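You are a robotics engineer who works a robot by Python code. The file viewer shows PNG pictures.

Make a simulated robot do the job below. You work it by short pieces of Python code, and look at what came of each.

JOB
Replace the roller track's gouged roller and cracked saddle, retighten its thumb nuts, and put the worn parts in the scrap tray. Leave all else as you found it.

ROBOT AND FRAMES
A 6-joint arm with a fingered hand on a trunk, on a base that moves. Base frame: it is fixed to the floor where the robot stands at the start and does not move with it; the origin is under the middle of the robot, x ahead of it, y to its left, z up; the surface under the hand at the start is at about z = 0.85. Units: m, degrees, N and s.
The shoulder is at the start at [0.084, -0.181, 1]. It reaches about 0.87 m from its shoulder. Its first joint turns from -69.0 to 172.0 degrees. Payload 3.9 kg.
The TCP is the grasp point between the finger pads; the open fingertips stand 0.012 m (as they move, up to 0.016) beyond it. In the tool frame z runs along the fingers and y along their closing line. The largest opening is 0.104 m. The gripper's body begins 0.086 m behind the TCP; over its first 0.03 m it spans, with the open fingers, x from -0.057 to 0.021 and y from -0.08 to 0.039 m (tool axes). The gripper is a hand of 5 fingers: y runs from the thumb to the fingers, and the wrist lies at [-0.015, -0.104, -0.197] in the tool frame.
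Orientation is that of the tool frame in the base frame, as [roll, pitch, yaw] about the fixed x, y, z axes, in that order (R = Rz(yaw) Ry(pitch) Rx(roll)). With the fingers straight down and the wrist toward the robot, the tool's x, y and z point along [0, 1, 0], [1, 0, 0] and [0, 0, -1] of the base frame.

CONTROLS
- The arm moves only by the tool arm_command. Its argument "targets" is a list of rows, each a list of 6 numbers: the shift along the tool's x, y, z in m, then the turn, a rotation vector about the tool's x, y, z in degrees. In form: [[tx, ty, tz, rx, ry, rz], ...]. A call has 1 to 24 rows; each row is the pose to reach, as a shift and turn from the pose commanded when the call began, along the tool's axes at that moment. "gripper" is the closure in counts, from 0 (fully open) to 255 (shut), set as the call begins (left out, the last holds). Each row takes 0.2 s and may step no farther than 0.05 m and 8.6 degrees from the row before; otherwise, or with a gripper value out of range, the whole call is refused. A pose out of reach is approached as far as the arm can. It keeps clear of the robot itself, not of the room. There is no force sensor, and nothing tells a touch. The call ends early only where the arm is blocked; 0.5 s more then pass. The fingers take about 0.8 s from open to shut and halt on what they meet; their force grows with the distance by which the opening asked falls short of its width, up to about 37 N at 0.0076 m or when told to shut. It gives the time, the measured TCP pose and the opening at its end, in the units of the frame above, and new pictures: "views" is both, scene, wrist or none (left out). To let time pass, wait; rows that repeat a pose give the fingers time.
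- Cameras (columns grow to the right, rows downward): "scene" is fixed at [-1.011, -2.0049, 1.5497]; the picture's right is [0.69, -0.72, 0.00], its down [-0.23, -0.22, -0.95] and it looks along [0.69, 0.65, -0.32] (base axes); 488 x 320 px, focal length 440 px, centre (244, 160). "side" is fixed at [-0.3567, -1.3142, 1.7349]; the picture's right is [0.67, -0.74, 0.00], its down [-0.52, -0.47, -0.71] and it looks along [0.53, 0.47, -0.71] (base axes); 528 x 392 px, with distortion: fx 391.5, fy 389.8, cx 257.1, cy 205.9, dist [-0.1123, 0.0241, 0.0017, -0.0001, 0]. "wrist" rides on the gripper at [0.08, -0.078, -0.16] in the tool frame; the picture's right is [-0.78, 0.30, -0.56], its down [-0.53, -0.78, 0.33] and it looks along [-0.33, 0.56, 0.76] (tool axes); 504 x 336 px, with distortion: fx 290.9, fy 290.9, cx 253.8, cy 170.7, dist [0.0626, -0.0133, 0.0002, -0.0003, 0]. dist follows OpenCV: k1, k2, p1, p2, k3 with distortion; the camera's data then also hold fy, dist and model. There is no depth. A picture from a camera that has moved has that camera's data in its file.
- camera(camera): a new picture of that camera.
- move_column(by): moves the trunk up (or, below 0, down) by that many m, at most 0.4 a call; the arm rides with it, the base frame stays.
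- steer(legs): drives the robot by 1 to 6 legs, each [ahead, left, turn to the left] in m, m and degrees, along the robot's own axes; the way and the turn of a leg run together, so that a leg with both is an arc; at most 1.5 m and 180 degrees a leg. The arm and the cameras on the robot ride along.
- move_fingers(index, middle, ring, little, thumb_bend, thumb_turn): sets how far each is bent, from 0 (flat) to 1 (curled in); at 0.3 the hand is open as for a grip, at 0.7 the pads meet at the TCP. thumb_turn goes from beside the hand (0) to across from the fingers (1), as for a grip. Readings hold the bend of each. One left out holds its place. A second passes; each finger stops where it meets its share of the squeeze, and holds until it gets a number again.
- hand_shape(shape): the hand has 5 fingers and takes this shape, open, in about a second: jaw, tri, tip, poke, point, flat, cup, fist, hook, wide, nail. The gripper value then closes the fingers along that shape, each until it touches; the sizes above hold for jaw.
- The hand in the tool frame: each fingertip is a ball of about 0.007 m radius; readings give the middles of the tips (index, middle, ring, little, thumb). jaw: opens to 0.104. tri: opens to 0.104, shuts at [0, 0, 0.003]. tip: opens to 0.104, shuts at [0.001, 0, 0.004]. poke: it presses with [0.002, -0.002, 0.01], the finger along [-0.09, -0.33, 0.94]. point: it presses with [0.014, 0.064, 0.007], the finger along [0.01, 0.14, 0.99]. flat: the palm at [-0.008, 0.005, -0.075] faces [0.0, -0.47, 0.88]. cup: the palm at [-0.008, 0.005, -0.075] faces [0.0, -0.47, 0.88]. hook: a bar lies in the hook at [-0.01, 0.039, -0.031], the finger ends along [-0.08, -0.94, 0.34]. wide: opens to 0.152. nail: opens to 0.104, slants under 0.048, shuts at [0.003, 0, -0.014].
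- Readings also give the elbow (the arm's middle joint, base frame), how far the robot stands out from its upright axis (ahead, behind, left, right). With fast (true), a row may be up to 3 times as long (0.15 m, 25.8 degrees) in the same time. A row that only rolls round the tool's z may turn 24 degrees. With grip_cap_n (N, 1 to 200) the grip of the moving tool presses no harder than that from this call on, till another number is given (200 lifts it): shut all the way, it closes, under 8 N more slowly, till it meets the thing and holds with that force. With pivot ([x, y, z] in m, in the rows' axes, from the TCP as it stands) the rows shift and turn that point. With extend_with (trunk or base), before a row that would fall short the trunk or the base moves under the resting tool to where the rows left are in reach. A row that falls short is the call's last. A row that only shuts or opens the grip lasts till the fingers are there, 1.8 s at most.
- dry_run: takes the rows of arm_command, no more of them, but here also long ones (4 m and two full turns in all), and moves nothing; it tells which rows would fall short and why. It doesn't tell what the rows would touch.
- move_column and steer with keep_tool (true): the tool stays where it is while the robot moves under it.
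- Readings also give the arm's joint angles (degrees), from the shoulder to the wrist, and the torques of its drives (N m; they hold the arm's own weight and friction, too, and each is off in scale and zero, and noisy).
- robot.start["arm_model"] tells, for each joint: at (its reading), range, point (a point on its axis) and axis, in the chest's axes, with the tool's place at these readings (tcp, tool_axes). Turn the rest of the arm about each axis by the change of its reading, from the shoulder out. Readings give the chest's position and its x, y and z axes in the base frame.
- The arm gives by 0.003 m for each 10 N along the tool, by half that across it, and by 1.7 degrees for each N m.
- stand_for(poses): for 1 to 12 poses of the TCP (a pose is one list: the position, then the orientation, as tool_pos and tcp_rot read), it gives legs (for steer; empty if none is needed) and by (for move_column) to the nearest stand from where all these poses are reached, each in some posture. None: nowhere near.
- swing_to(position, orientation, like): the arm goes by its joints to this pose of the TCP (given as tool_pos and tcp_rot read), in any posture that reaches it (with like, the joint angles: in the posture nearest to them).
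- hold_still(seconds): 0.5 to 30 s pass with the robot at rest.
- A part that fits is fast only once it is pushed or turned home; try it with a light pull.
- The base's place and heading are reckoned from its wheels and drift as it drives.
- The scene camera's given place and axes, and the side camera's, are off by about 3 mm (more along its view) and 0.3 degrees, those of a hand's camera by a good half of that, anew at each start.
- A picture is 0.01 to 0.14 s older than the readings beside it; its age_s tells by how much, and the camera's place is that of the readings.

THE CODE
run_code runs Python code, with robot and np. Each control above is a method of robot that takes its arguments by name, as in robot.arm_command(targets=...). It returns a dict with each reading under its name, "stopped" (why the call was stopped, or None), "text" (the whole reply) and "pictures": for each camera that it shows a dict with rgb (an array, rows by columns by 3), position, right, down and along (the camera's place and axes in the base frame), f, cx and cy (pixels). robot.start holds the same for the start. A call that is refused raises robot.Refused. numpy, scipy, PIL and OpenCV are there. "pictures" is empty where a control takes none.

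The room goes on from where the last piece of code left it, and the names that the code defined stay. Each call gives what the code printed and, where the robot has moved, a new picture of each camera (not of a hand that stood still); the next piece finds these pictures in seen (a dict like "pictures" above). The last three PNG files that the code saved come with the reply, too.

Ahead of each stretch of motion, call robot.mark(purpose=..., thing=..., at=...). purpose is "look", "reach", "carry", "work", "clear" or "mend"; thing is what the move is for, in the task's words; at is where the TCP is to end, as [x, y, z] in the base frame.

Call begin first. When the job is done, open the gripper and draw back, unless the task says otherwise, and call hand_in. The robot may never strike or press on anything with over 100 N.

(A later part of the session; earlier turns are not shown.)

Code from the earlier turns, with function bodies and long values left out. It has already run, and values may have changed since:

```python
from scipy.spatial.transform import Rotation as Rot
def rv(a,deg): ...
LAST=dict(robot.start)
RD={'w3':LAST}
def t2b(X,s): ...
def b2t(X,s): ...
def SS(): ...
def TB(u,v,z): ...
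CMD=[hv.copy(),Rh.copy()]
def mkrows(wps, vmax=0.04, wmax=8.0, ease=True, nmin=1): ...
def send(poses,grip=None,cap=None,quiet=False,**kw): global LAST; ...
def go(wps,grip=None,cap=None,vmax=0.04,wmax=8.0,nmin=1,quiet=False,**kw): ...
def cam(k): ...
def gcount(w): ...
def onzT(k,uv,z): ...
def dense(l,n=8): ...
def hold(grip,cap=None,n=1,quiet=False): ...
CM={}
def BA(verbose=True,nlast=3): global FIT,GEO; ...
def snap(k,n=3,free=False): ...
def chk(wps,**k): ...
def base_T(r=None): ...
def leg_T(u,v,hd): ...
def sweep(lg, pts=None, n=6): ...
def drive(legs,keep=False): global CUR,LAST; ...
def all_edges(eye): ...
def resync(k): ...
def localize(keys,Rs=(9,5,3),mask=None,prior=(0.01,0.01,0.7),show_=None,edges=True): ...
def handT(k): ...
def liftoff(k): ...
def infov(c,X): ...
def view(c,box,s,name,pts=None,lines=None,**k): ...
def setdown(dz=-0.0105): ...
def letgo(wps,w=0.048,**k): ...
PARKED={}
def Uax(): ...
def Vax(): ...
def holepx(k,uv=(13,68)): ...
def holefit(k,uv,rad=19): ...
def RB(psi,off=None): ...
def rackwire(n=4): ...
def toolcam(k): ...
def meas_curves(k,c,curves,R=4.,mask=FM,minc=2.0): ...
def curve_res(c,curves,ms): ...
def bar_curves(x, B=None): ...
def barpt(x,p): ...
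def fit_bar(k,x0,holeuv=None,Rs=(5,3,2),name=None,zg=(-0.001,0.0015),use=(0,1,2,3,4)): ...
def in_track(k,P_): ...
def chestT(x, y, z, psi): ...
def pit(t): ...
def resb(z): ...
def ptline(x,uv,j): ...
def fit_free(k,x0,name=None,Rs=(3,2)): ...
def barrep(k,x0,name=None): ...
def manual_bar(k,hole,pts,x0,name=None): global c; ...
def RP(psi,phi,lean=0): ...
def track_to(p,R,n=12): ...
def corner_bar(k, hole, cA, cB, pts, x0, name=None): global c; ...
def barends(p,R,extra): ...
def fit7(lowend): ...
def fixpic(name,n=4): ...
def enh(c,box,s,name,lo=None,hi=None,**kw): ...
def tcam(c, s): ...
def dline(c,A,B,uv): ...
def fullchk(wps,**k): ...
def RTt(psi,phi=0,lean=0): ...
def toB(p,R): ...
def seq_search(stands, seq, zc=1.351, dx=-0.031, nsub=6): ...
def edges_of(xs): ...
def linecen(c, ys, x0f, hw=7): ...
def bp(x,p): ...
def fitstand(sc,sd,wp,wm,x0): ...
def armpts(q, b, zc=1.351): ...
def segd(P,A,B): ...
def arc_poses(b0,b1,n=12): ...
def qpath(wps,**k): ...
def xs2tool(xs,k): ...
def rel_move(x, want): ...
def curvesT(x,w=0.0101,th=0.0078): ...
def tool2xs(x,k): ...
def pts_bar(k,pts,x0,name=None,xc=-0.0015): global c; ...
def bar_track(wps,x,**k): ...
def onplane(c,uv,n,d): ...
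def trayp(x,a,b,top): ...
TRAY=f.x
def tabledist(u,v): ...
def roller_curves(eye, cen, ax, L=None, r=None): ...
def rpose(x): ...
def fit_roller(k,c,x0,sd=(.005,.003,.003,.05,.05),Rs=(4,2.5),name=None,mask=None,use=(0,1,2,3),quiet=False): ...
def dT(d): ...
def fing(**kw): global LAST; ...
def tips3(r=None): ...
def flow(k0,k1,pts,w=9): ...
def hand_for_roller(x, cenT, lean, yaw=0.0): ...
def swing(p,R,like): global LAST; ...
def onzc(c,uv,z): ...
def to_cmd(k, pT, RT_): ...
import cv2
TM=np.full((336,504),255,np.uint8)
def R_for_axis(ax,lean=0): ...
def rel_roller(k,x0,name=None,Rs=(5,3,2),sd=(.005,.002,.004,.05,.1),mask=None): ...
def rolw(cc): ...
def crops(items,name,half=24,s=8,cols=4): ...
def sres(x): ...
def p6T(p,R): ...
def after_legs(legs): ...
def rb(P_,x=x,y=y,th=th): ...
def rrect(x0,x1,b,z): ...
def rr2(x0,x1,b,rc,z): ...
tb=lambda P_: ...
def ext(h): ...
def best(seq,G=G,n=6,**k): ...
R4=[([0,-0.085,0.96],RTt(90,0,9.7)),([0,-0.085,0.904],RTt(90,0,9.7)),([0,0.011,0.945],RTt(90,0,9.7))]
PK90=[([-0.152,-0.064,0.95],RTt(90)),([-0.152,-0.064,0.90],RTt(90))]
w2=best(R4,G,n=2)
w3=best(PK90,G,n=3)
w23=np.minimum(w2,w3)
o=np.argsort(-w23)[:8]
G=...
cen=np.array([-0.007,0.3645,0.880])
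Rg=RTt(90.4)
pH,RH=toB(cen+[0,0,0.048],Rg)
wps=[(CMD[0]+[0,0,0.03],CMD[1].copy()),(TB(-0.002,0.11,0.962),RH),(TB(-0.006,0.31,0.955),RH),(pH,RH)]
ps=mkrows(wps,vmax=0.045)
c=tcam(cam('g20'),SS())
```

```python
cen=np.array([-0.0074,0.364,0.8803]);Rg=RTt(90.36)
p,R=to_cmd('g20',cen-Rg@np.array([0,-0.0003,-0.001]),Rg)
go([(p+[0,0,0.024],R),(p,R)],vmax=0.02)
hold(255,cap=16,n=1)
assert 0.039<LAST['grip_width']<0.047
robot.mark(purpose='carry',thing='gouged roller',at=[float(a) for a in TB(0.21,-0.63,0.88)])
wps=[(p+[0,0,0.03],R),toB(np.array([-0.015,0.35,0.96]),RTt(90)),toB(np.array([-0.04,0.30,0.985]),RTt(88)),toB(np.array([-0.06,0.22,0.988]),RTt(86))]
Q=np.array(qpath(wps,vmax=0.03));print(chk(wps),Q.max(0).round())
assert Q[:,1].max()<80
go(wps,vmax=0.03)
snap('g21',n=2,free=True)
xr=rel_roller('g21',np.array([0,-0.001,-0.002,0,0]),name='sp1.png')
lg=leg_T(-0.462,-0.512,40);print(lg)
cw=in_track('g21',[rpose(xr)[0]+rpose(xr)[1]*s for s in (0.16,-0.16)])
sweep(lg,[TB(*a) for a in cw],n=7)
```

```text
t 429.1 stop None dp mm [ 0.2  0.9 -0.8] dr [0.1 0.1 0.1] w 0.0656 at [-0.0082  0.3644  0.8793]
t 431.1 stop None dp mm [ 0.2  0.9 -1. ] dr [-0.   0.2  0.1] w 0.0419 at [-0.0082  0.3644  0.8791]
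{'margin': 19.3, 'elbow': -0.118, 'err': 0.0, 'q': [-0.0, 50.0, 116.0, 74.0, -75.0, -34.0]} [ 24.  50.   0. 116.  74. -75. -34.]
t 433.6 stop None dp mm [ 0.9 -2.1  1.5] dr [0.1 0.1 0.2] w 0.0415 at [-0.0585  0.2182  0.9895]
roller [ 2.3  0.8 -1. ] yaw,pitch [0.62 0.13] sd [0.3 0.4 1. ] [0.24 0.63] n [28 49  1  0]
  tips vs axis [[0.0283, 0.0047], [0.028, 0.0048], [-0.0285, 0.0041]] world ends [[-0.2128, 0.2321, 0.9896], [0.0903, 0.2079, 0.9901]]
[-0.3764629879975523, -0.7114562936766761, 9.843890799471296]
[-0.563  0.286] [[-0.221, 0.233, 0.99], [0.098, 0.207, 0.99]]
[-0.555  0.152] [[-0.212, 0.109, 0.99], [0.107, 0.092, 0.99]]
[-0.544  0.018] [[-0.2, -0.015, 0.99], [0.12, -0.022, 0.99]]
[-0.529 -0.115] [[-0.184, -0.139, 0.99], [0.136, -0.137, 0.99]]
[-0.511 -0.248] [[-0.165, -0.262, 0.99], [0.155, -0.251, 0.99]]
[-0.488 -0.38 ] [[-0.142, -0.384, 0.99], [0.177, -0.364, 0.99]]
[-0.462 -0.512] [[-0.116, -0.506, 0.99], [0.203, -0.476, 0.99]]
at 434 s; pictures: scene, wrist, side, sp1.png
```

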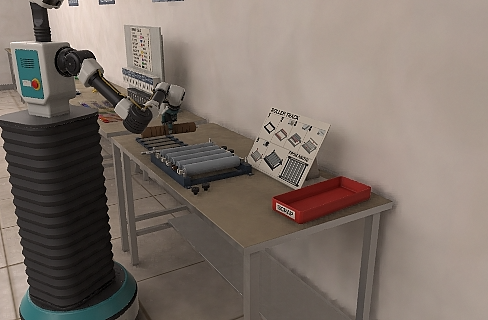

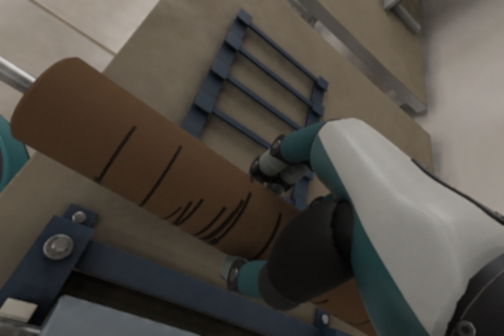

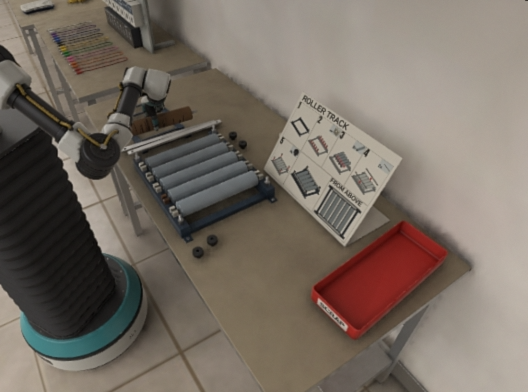

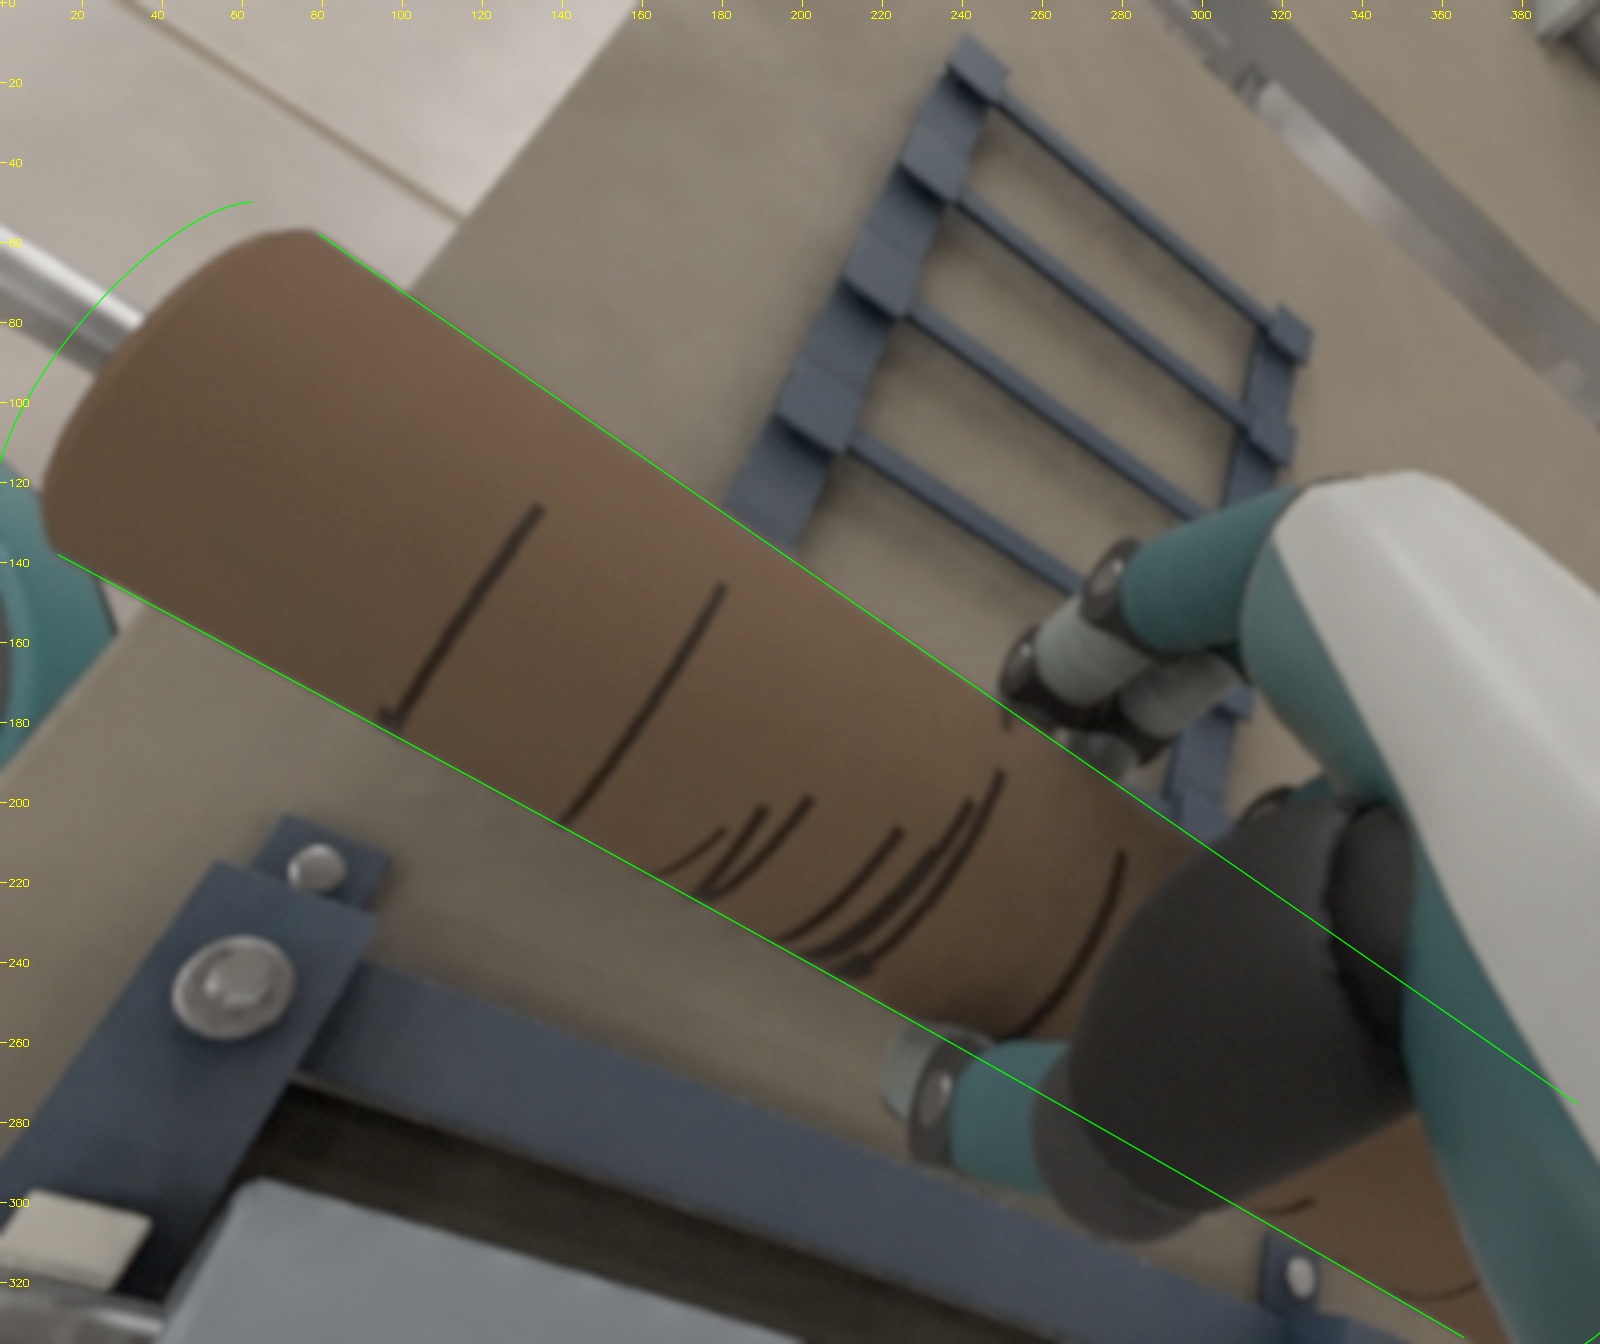

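```python
xr=rel_roller('g21',np.array([-0.003,0.001,-0.001,0.01,0]),name='sp1.png',Rs=(8,4,2))
snap('g22',n=2,free=True);xr=rel_roller('g22',xr)
sc_=fixpic('scene');cs=tcam(sc_,FIT['S'][0]);cen,ax=rpose(xr);ph,Rh=handT('g22')
enh(cs,(130,100,220,150),12,'a_scene.png',lines=roller_curves(cs['position'],ph+Rh@cen,Rh@ax))
```

```text
roller [-1.7  0.6 -1.3] yaw,pitch [0.71 0.39] sd [0.2 0.4 1.1] [0.24 0.65] n [27 47 21  0]
  tips vs axis [[0.0284, 0.005], [0.0281, 0.0051], [-0.0284, 0.0044]] world ends [[-0.2087, 0.2319, 0.9892], [0.0942, 0.2072, 0.9911]]
roller [-1.8  0.5 -1.5] yaw,pitch [0.75 0.48] sd [0.2 0.4 1.1] [0.24 0.66] n [27 46 21  0]
  tips vs axis [[0.0285, 0.0052], [0.0282, 0.0053], [-0.0284, 0.0046]] world ends [[-0.2087, 0.2319, 0.9892], [0.0943, 0.207, 0.9916]]
at 434 s; pictures: sp1.png, a_scene.png
```

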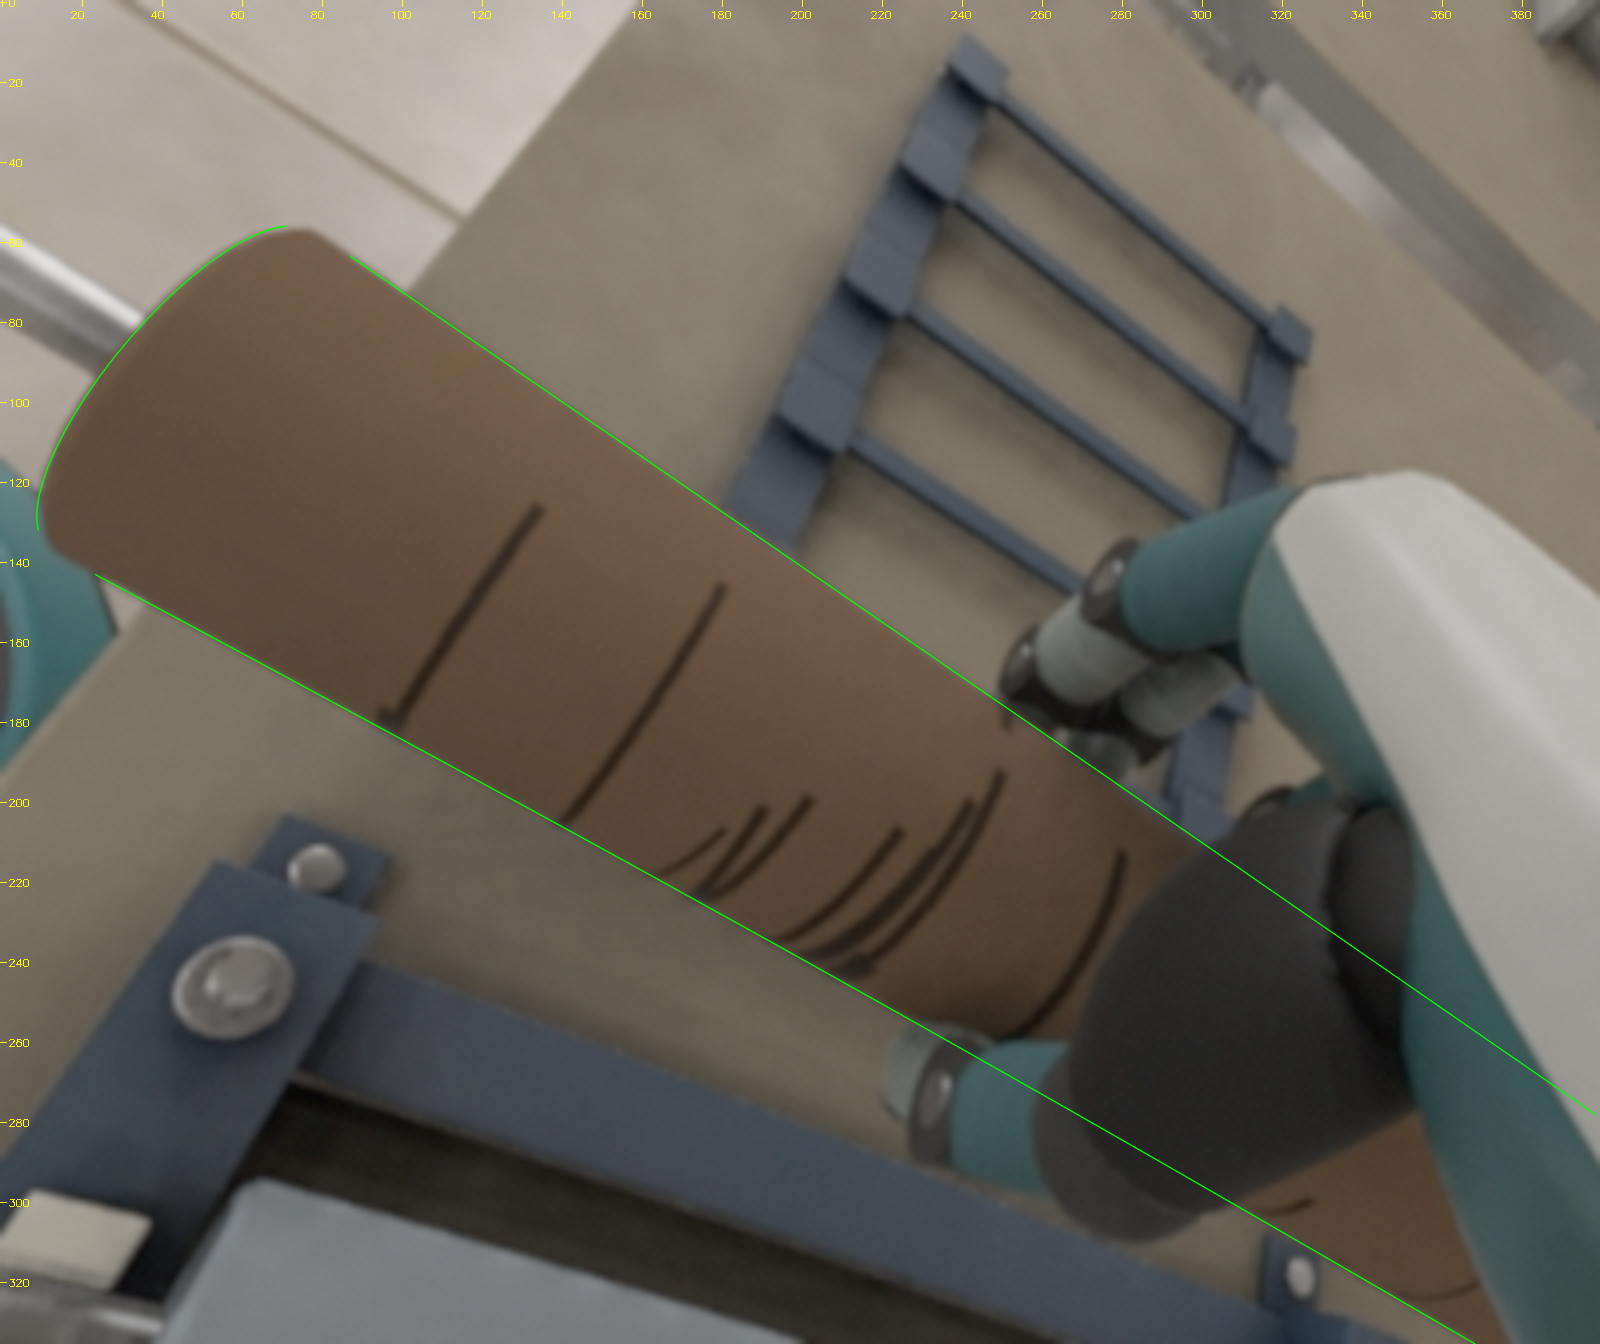

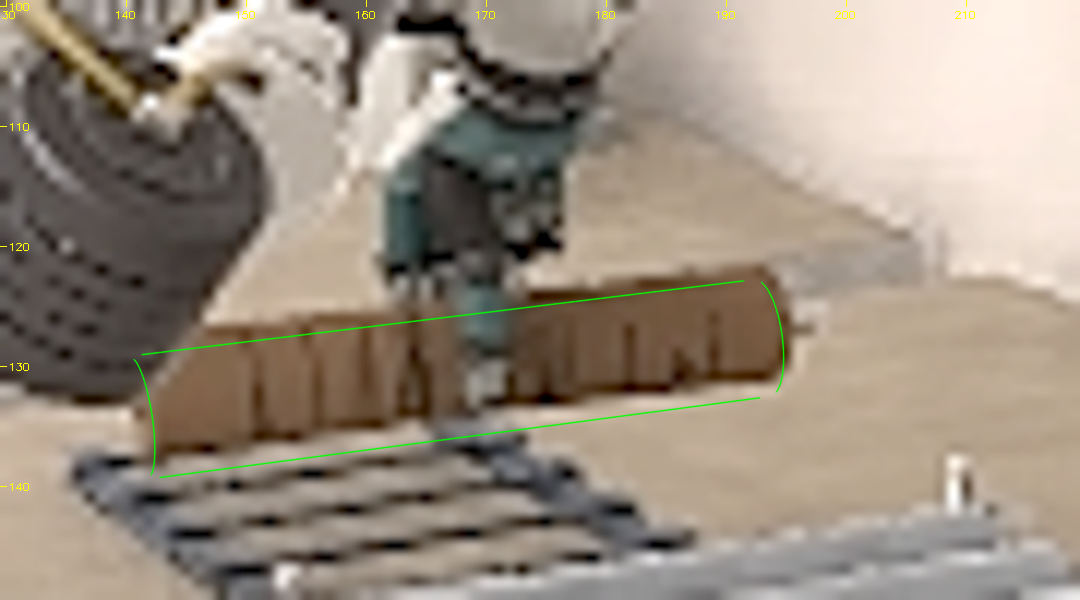

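```python
drive([lg])
snap('g23',n=2);resync('g23')
xr=rel_roller('g23',xr)
print(TRAY)
sd_=fixpic('side');cd=tcam(sd_,FIT['S'][0]);cen,ax=rpose(xr);ph,Rh=handT('g23')
view(cd,(150,100,500,392),3,'a_side.png',lines=roller_curves(cd['position'],ph+Rh@cen,Rh@ax))
view(cam('g23'),(0,0,504,336),3,'b.png',lines=[t2b(dense([e[1],e[2]],30),SS()) for e in all_edges(b2t(cam('g23')['position'],SS()))],ticks=20)
```

```text
t 440.1 stop None base [-0.44  -0.505 41.956] tcp [ 0.0627 -0.4742  0.9889] dp [-4.3 -6.4  0.9] dr [ 0.2  -0.03 -0.44] w 0.0415
resync [-4.2 -6.5  1.3] -0.41
roller [-0.6  0.9 -0.8] yaw,pitch [ 1.32 -1.53] sd [0.2 0.4 0.9] [0.24 0.61] n [27 46 21  0]
  tips vs axis [[0.028, 0.0048], [0.0285, 0.0046], [-0.0287, 0.0035]] world ends [[-0.0877, -0.4894, 0.9937], [0.2144, -0.4572, 0.9856]]
[ 0.2222 -0.6262  5.0671  0.1907  0.0797  0.9005]
at 440 s; pictures: scene, wrist, side, a_side.png, b.png
```

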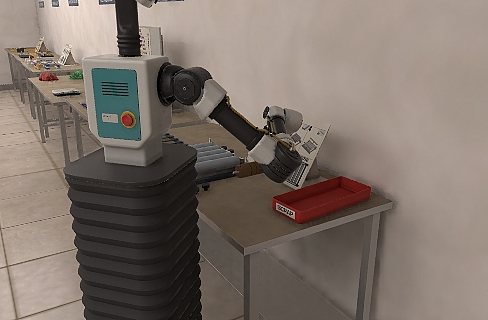

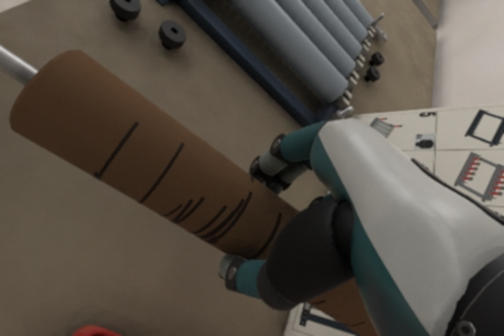

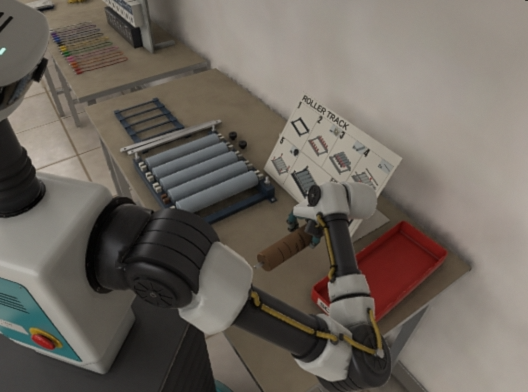

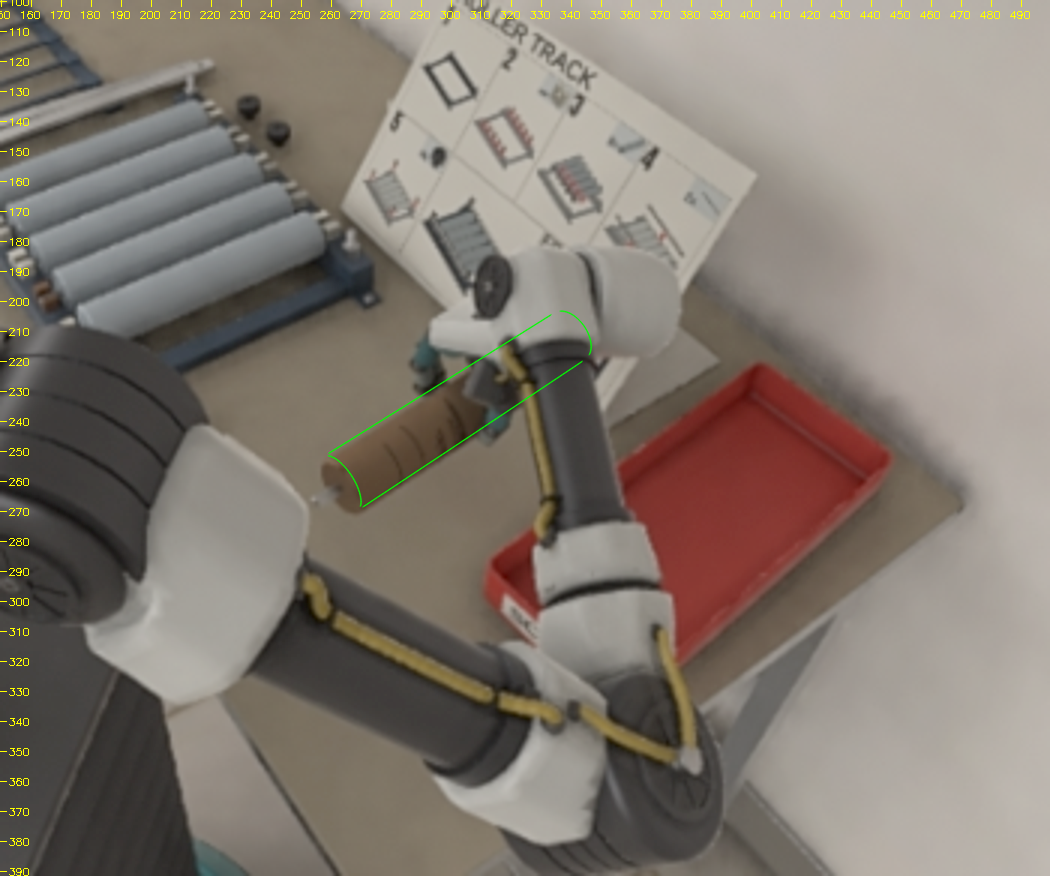

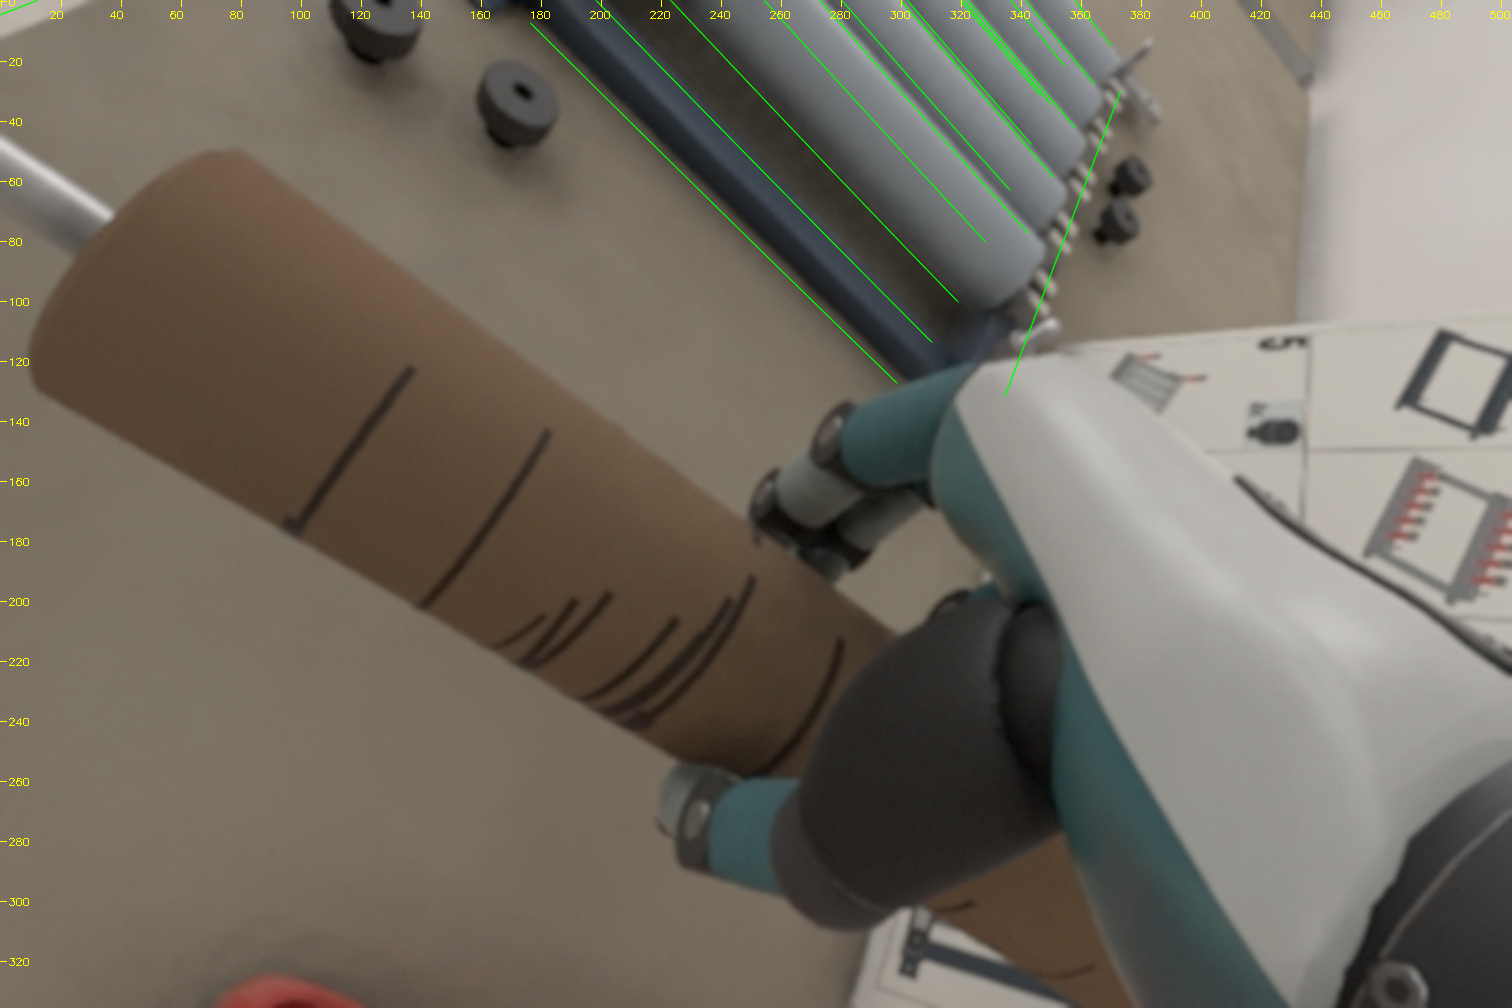

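```python
RM=TM.copy();cv2.fillPoly(RM,[np.array([(0,35),(85,42),(310,205),(380,336),(0,336)])],0)
cv2.fillPoly(RM,[np.array([(350,112),(504,100),(504,220)])],0)
localize('g23',Rs=(12,7,4,3),mask=RM,prior=(0.02,0.02,1.5),show_='b.png')
print(base_T(),handT('g23')[0])
for uv,z in [((174,30),0.874),((127.5,0.5),0.874),((372.5,71),0.874),((377,57),0.874)]: print(onzT('g23',uv,z))
print(PARKED)
cen,ax=rpose(xr);ph,Rh=handT('g23')
view(cd,(150,100,500,392),3,'a_side.png',lines=roller_curves(cd['position'],ph+Rh@cen,Rh@ax)+[dense([trayp(TRAY,a,b,1) for a,b in [(-1,-1),(1,-1),(1,1),(-1,1),(-1,-1)]],10)])
```

```text
stand 7 shift [10.83  5.33  0.09] sd [1.54 1.16 0.27] n [119] med 0.2 pn [[-0.0, -0.0, 0.6]]
(np.float64(-0.45008676026402517), np.float64(-0.5128009086643481), np.float64(41.863479848451654)) [ 0.0532 -0.4821  0.9896]
[-0.105 -0.269  0.874]
[-0.1577 -0.2872  0.874 ]
[0.2057 0.0763 0.874 ]
[0.2059 0.1412 0.874 ]
{'FR': array([0.2209, 0.0843, 0.8783]), 'FL': array([0.2206, 0.1544, 0.8769])}
at 440 s; pictures: b.png, a_side.png
```

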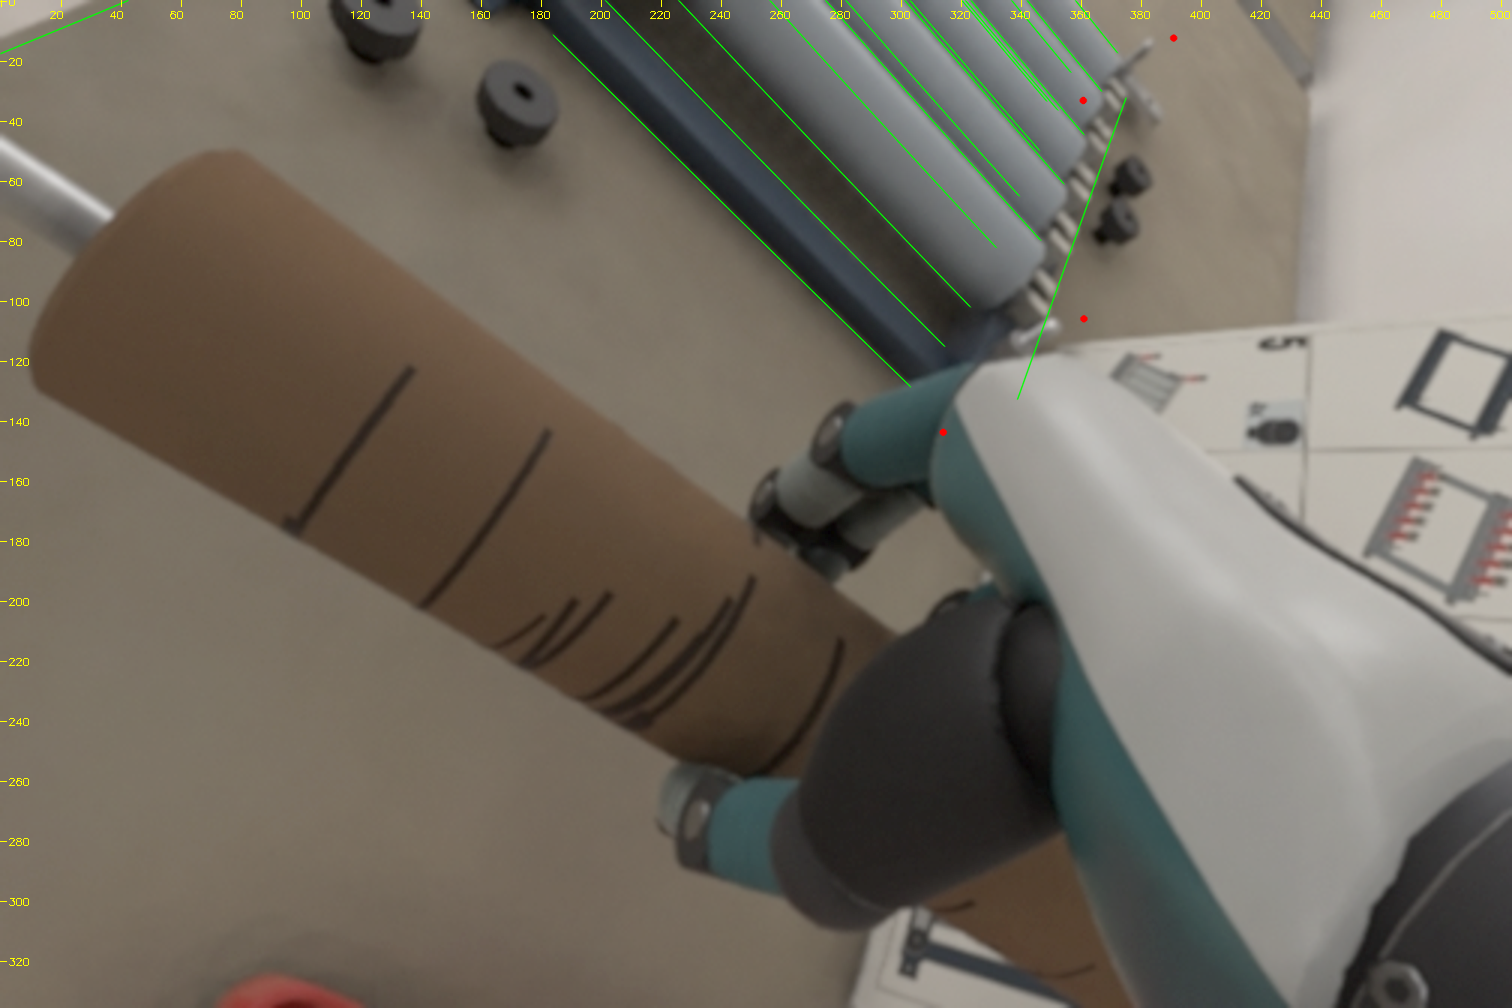

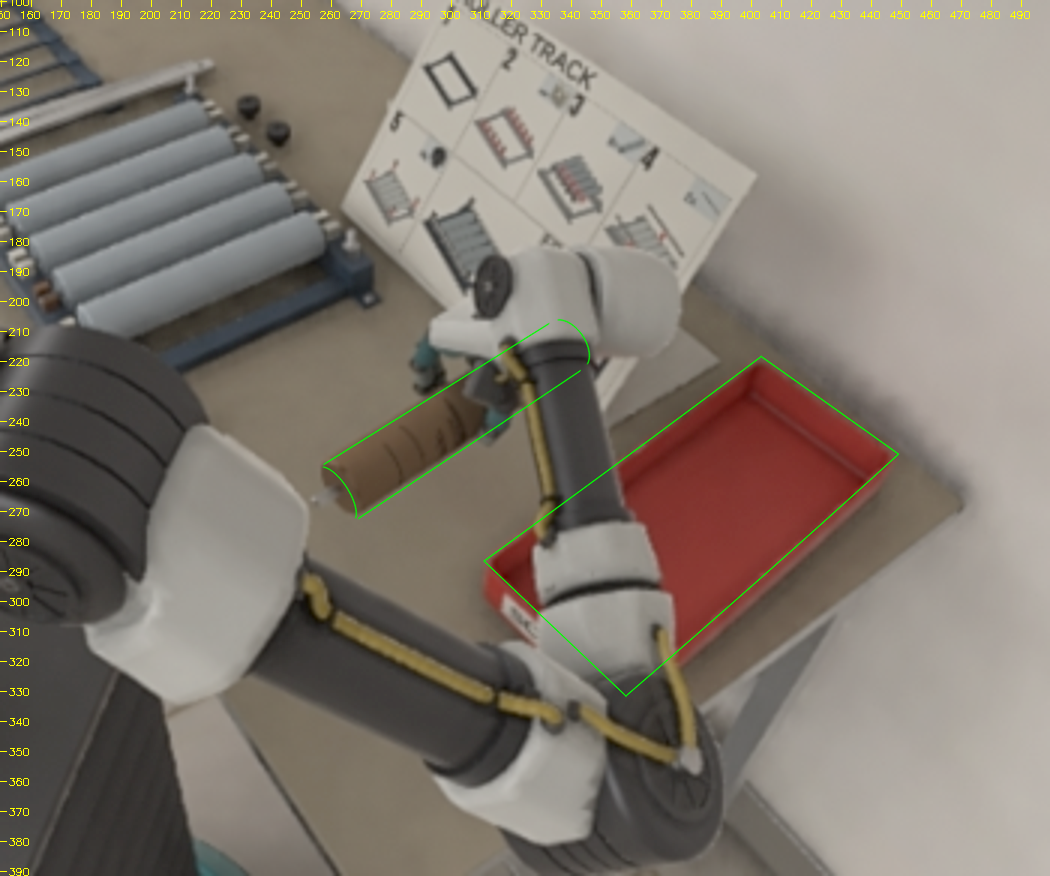

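```python
W=[[0.075,-0.53,0.985],[0.15,-0.60,0.965],[0.205,-0.633,0.95],[0.215,-0.636,0.935]]
wps=[toB(*hand_for_roller(xr,w,0,yaw=5)) for w in W]
Q=np.array(qpath(wps+[(wps[-1][0]-[0,0,0.06],wps[-1][1])],vmax=0.03));print(chk(wps),Q.min(0).round(),Q.max(0).round())
assert Q[:,1].max()<80 and Q[:,3].min()>25
go(wps,vmax=0.03)
snap('g24',n=2,free=True);xr=rel_roller('g24',xr)
sd_=fixpic('side');cd=tcam(sd_,FIT['S'][0]);cen,ax=rpose(xr);ph,Rh=handT('g24')
rim=[dense([trayp(TRAY,a,b,1) for a,b in [(-1,-1),(1,-1),(1,1),(-1,1),(-1,-1)]],20)]
view(cd,(280,180,480,360),5,'a_side.png',lines=roller_curves(cd['position'],ph+Rh@cen,Rh@ax)+rim)
view(tcam(cam('g24'),SS()),(0,0,504,336),2,'b.png',lines=rim,ticks=20)
```

```text
{'margin': 28.6, 'elbow': -0.305, 'err': 0.0, 'q': [20.0, 53.0, 63.0, 84.0, -82.0, -78.0]} [-10.  46.   0.  48.  76. -82. -89.] [ 26.  68.   0. 116.  96. -59. -36.]
t 442.7 stop None dp mm [ 0.7  2.5 -1.8] dr [ 0.2  0.1 -0.1] w 0.041 at [ 0.2145 -0.6344  0.9324]
roller [-2.1 -0.3 -3. ] yaw,pitch [ 0.56 -2.16] sd [0.2 0.3 0.9] [0.21 0.55] n [26 43 22  0]
  tips vs axis [[0.0294, 0.0072], [0.0297, 0.0068], [-0.0281, 0.0064]] world ends [[0.0658, -0.6504, 0.9383], [0.3683, -0.6205, 0.9347]]
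at 443 s; pictures: scene, wrist, side, a_side.png, b.png
```

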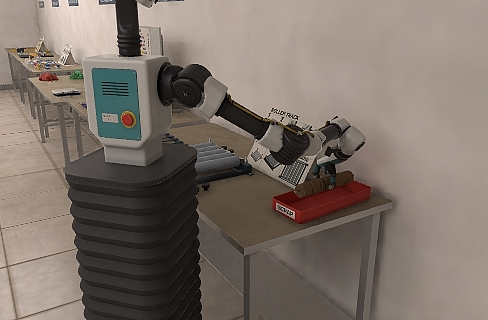

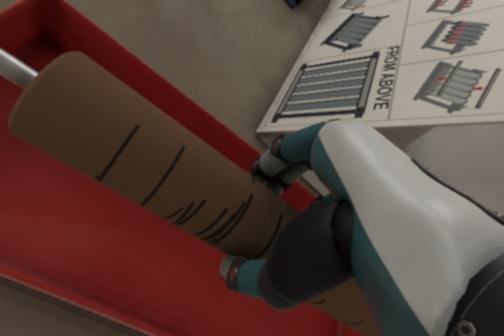

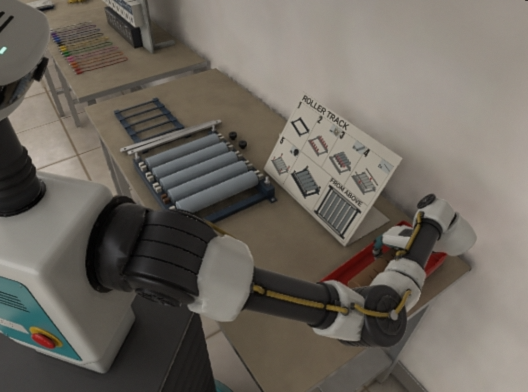

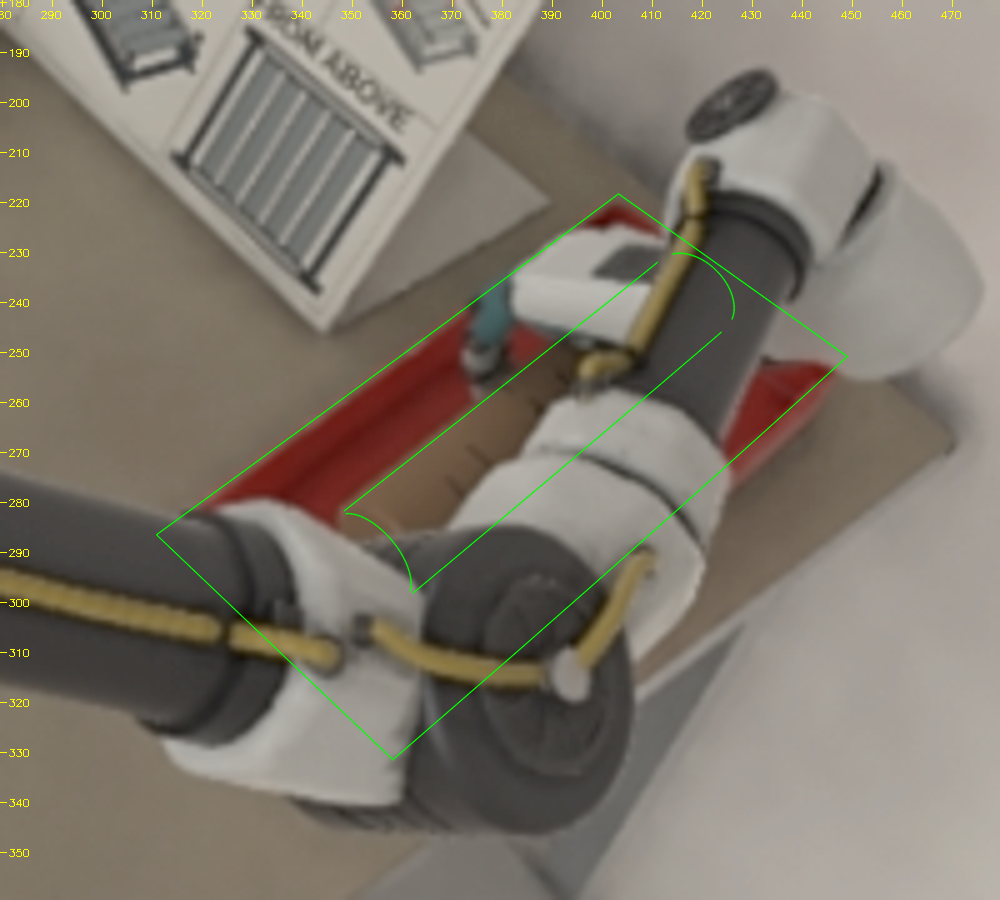

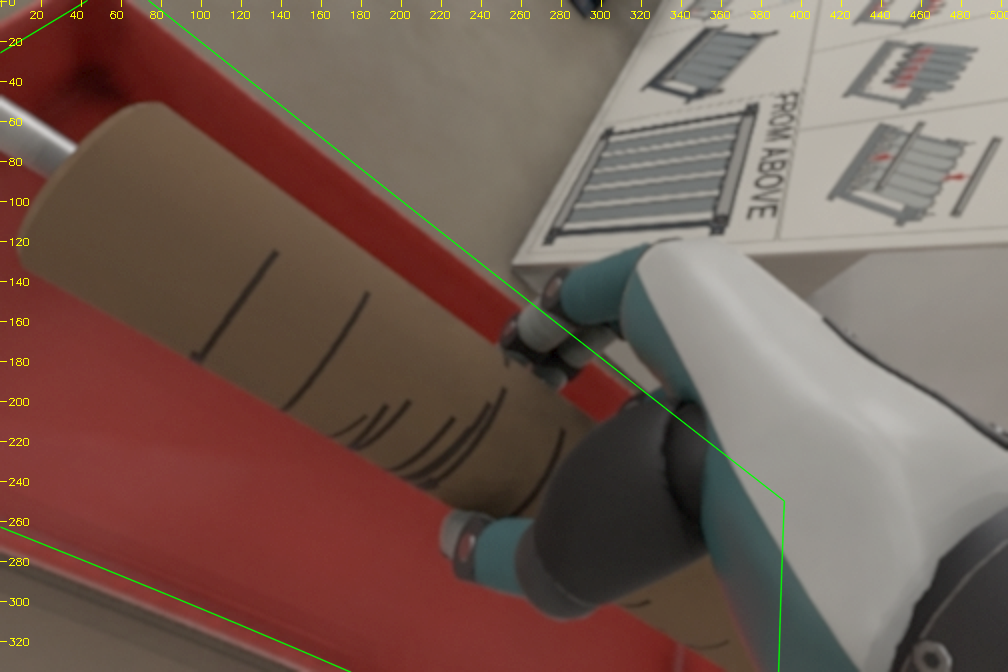

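```python
p0=CMD[0].copy();R1=Rot.from_rotvec(dT([0,-1,0])*np.radians(0.6)).as_matrix()@CMD[1];p1=p0+dT([0.003,-0.002,0])
send([(p1+[0,0,-d],R1) for d in (0.010,0.026,0.042,0.052,0.057,0.059)])
snap('g25',n=2,free=True);xr=rel_roller('g25',xr);print(LAST['joint torques'],RD['g24']['joint torques'])
```

```text
t 444.4 stop None dp mm [ 2.8  1.  -0.3] dr [ 0.   0.2 -0.2] w 0.041 at [ 0.2199 -0.6372  0.8749]
roller [-1.9  0.  -2.7] yaw,pitch [ 0.46 -1.53] sd [0.2 0.3 0.9] [0.22 0.57] n [26 47 20  0]
  tips vs axis [[0.0291, 0.0068], [0.0293, 0.0065], [-0.0284, 0.006]] world ends [[0.0698, -0.6527, 0.8768], [0.3723, -0.6222, 0.8792]]
[12.34, 12.65, -0.21, 5.36, 0.17, 0.09, 0.08] [11.39, 15.01, -0.05, 5.08, 0.14, 0.33, 0.1]
at 444 s; pictures: scene, wrist, side
```

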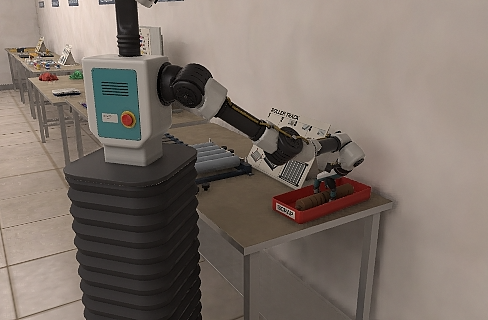

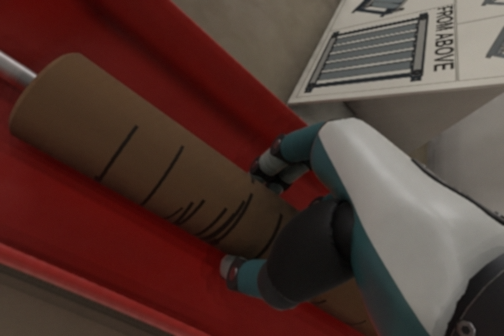

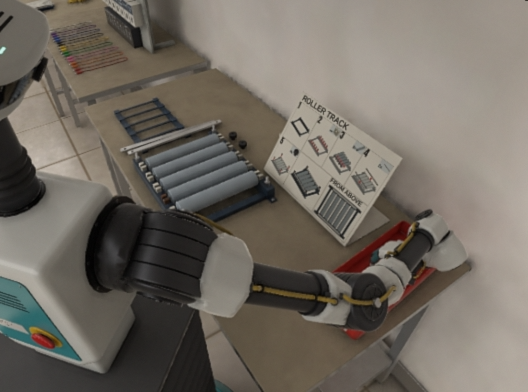

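```python
for k in ['gr%d'%i for i in range(0,14)]:
    if k in RD:
        ph,Rh=handT(k);t=np.array(RD[k]['fingertips']);tw=ph+t@Rh.T
        print(k,RD[k]['clock'],'tcp',np.round(ph,4),'cmdz',round(CM[k][0][2],4),'lean',round(np.degrees(-np.arcsin(Rh[2,1])),1),RD[k]['bend'],'tips v,z',np.round(tw[[0,1,2,4]][:,1:]*1e3,1).tolist())
S8=(-0.6,-0.22,35)
bu,bv,bh=base_T();rel=rv([0,0,1],-S8[2])@np.array([0-S8[0],-0.12-S8[1],0]);pre=np.array([bu,bv,0.99])+rv([0,0,1],bh)@rel;print(pre)
p0=CMD[0].copy();R0=CMD[1].copy()
wps=[(p0+[0,0,0.06],R0),toB(np.array([0.16,-0.59,0.975]),RTt(95,0,3)),toB(np.array([0.125,-0.48,0.99]),RTt(96,0,7)),toB(pre,RTt(90+bh-S8[2],0,9.7))]
Q=np.array(qpath(wps));print(chk(wps),Q.min(0).round(),Q.max(0).round())
```

```text
gr0 366.1 tcp [0.0017 0.0678 0.9436] cmdz 0.945 lean 1.9 [0.51, 0.51, 0.95, 0.96, 0.51, 1.0] tips v,z [[99.0, 938.8], [99.2, 939.0], [62.3, 999.7], [34.5, 942.1]]
gr1 369.1 tcp [0.0018 0.0661 0.911 ] cmdz 0.9039 lean 0.8 [0.55, 0.56, 1.0, 1.0, 0.55, 1.0] tips v,z [[93.0, 906.6], [92.2, 908.2], [59.8, 974.5], [38.5, 908.6]]
gr2 370.2 tcp [0.0016 0.0658 0.9089] cmdz 0.9039 lean -1.0 [0.54, 0.55, 1.0, 1.0, 0.54, 1.0] tips v,z [[94.3, 905.6], [92.9, 906.0], [60.3, 972.9], [35.0, 905.0]]
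gr3 372.3 tcp [-0.0013  0.0658  0.9297] cmdz 0.9299 lean -0.6 [0.63, 0.63, 1.0, 1.0, 0.62, 1.0] tips v,z [[82.9, 927.1], [83.8, 926.8], [60.2, 991.7], [53.1, 928.4]]
gr4 376.0 tcp [0.0016 0.0478 0.9407] cmdz 0.942 lean 9.9 [0.38, 0.34, 0.95, 0.96, 0.66, 1.0] tips v,z [[94.6, 927.0], [100.2, 927.2], [50.5, 996.3], [34.1, 939.3]]
gr5 377.3 tcp [0.0016 0.0479 0.9413] cmdz 0.942 lean 9.9 [0.33, 0.34, 0.95, 0.96, 0.67, 1.0] tips v,z [[102.2, 927.9], [100.2, 927.8], [50.5, 996.9], [34.1, 939.9]]
gr6 378.8 tcp [-0.0012  0.0423  0.9126] cmdz 0.9063 lean 10.8 [0.33, 0.35, 0.95, 0.96, 0.67, 1.0] tips v,z [[96.4, 898.4], [93.4, 899.9], [45.9, 968.5], [30.1, 911.8]]
gr7 385.9 tcp [0.0007 0.0454 0.9401] cmdz 0.9413 lean 12.8 [0.33, 0.97, 0.34, 0.96, 0.67, 1.0] tips v,z [[98.9, 924.0], [48.3, 994.4], [98.9, 927.6], [32.6, 940.1]]
gr8 388.3 tcp [-0.0018  0.0424  0.9043] cmdz 0.9047 lean 9.5 [0.33, 0.97, 0.34, 0.96, 0.66, 1.0] tips v,z [[96.8, 891.3], [42.2, 958.7], [95.5, 895.3], [32.3, 904.7]]
gr9 389.8 tcp [-0.0019  0.0427  0.9047] cmdz 0.9047 lean 9.4 [0.34, 0.97, 0.35, 0.96, 0.73, 1.0] tips v,z [[95.8, 893.5], [42.5, 959.1], [95.0, 895.7], [36.8, 903.8]]
gr10 391.1 tcp [-0.0016  0.0426  0.9288] cmdz 0.9297 lean 9.7 [0.34, 0.97, 0.36, 0.96, 0.76, 1.0] tips v,z [[96.4, 916.3], [42.6, 983.3], [94.2, 919.4], [36.7, 926.2]]
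gr11 393.0 tcp [-0.0273  0.0921  0.9919] cmdz 0.995 lean 9.5 [0.35, 0.97, 0.36, 0.96, 0.76, 1.0] tips v,z [[145.3, 980.8], [90.2, 1046.3], [138.1, 982.6], [86.5, 989.3]]
gr12 397.2 tcp [-0.0065  0.3427  0.9187] cmdz 0.9184 lean 9.6 [0.35, 0.97, 0.37, 0.96, 0.76, 1.0] tips v,z [[395.0, 907.8], [343.5, 972.5], [395.3, 908.6], [338.4, 917.5]]
gr13 399.7 tcp [-0.0048  0.3417  0.8912] cmdz 0.891 lean 9.4 [0.31, 0.97, 0.28, 0.96, 0.65, 1.0] tips v,z [[397.7, 879.3], [342.7, 944.5], [406.7, 878.8], [326.0, 891.0]]
[ 0.1336 -0.3416  0.99  ]
{'margin': 13.8, 'elbow': -0.147, 'err': 0.0, 'q': [37.0, 12.0, 79.0, 34.0, -101.0, -50.0]} [   6.   12.    0.   54.   34. -101.  -85.] [ 37.  60.   0.  99.  88. -76. -43.]
at 444 s; pictures: none, as the robot has not moved
```

```python
robot.mark(purpose='clear',thing='gouged roller',at=[float(a) for a in p0+[0,0,0.06]])
send([(p0,R0),(p0,R0),(p0+[0,0,0.01],R0),(p0+[0,0,0.035],R0)],grip=gcount(0.058))
robot.mark(purpose='reach',thing='roller over the cracked saddle',at=[float(a) for a in TB(0,-0.085,0.904)])
go(wps,grip=gcount(0.094),cap=20,vmax=0.045)
snap('r40',n=2,free=True)
sd_=fixpic('side');cd=tcam(sd_,FIT['S'][0]);view(cd,(150,100,500,392),3,'a_side.png')
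localize('r40',Rs=(9,5,3),mask=TM,show_='b.png')
print(base_T());lg=leg_T(*S8);print(lg);sweep(lg)
```

```text
t 446.3 stop None dp mm [ 2.1  0.9 -1.7] dr [-0.1  0.2 -0.2] w 0.0597 at [ 0.2193 -0.6375  0.9085]
t 448.8 stop None dp mm [0.5 2.  1.9] dr [-0.1  0.3  0. ] w 0.0946 at [ 0.1336 -0.3396  0.9919]
stand 7 shift [-5.8  -0.96  0.08] sd [1.16 0.94 0.22] n [84] med 0.29 pn [[0.0, 0.0, 0.4]]
(np.float64(-0.44559733125857504), np.float64(-0.5093388160122193), np.float64(41.78184280268612))
[0.05870093700095107, 0.32285755220222345, -6.781842802686128]
[-0.446 -0.509] [[0.138, -0.339, 0.99]]
[-0.479 -0.453] [[0.109, -0.297, 0.99]]
[-0.511 -0.396] [[0.08, -0.254, 0.99]]
[-0.542 -0.338] [[0.052, -0.21, 0.99]]
[-0.572 -0.279] [[0.026, -0.165, 0.99]]
[-0.6  -0.22] [[0.0, -0.12, 0.99]]
at 449 s; pictures: scene, wrist, side, a_side.png, b.png
```

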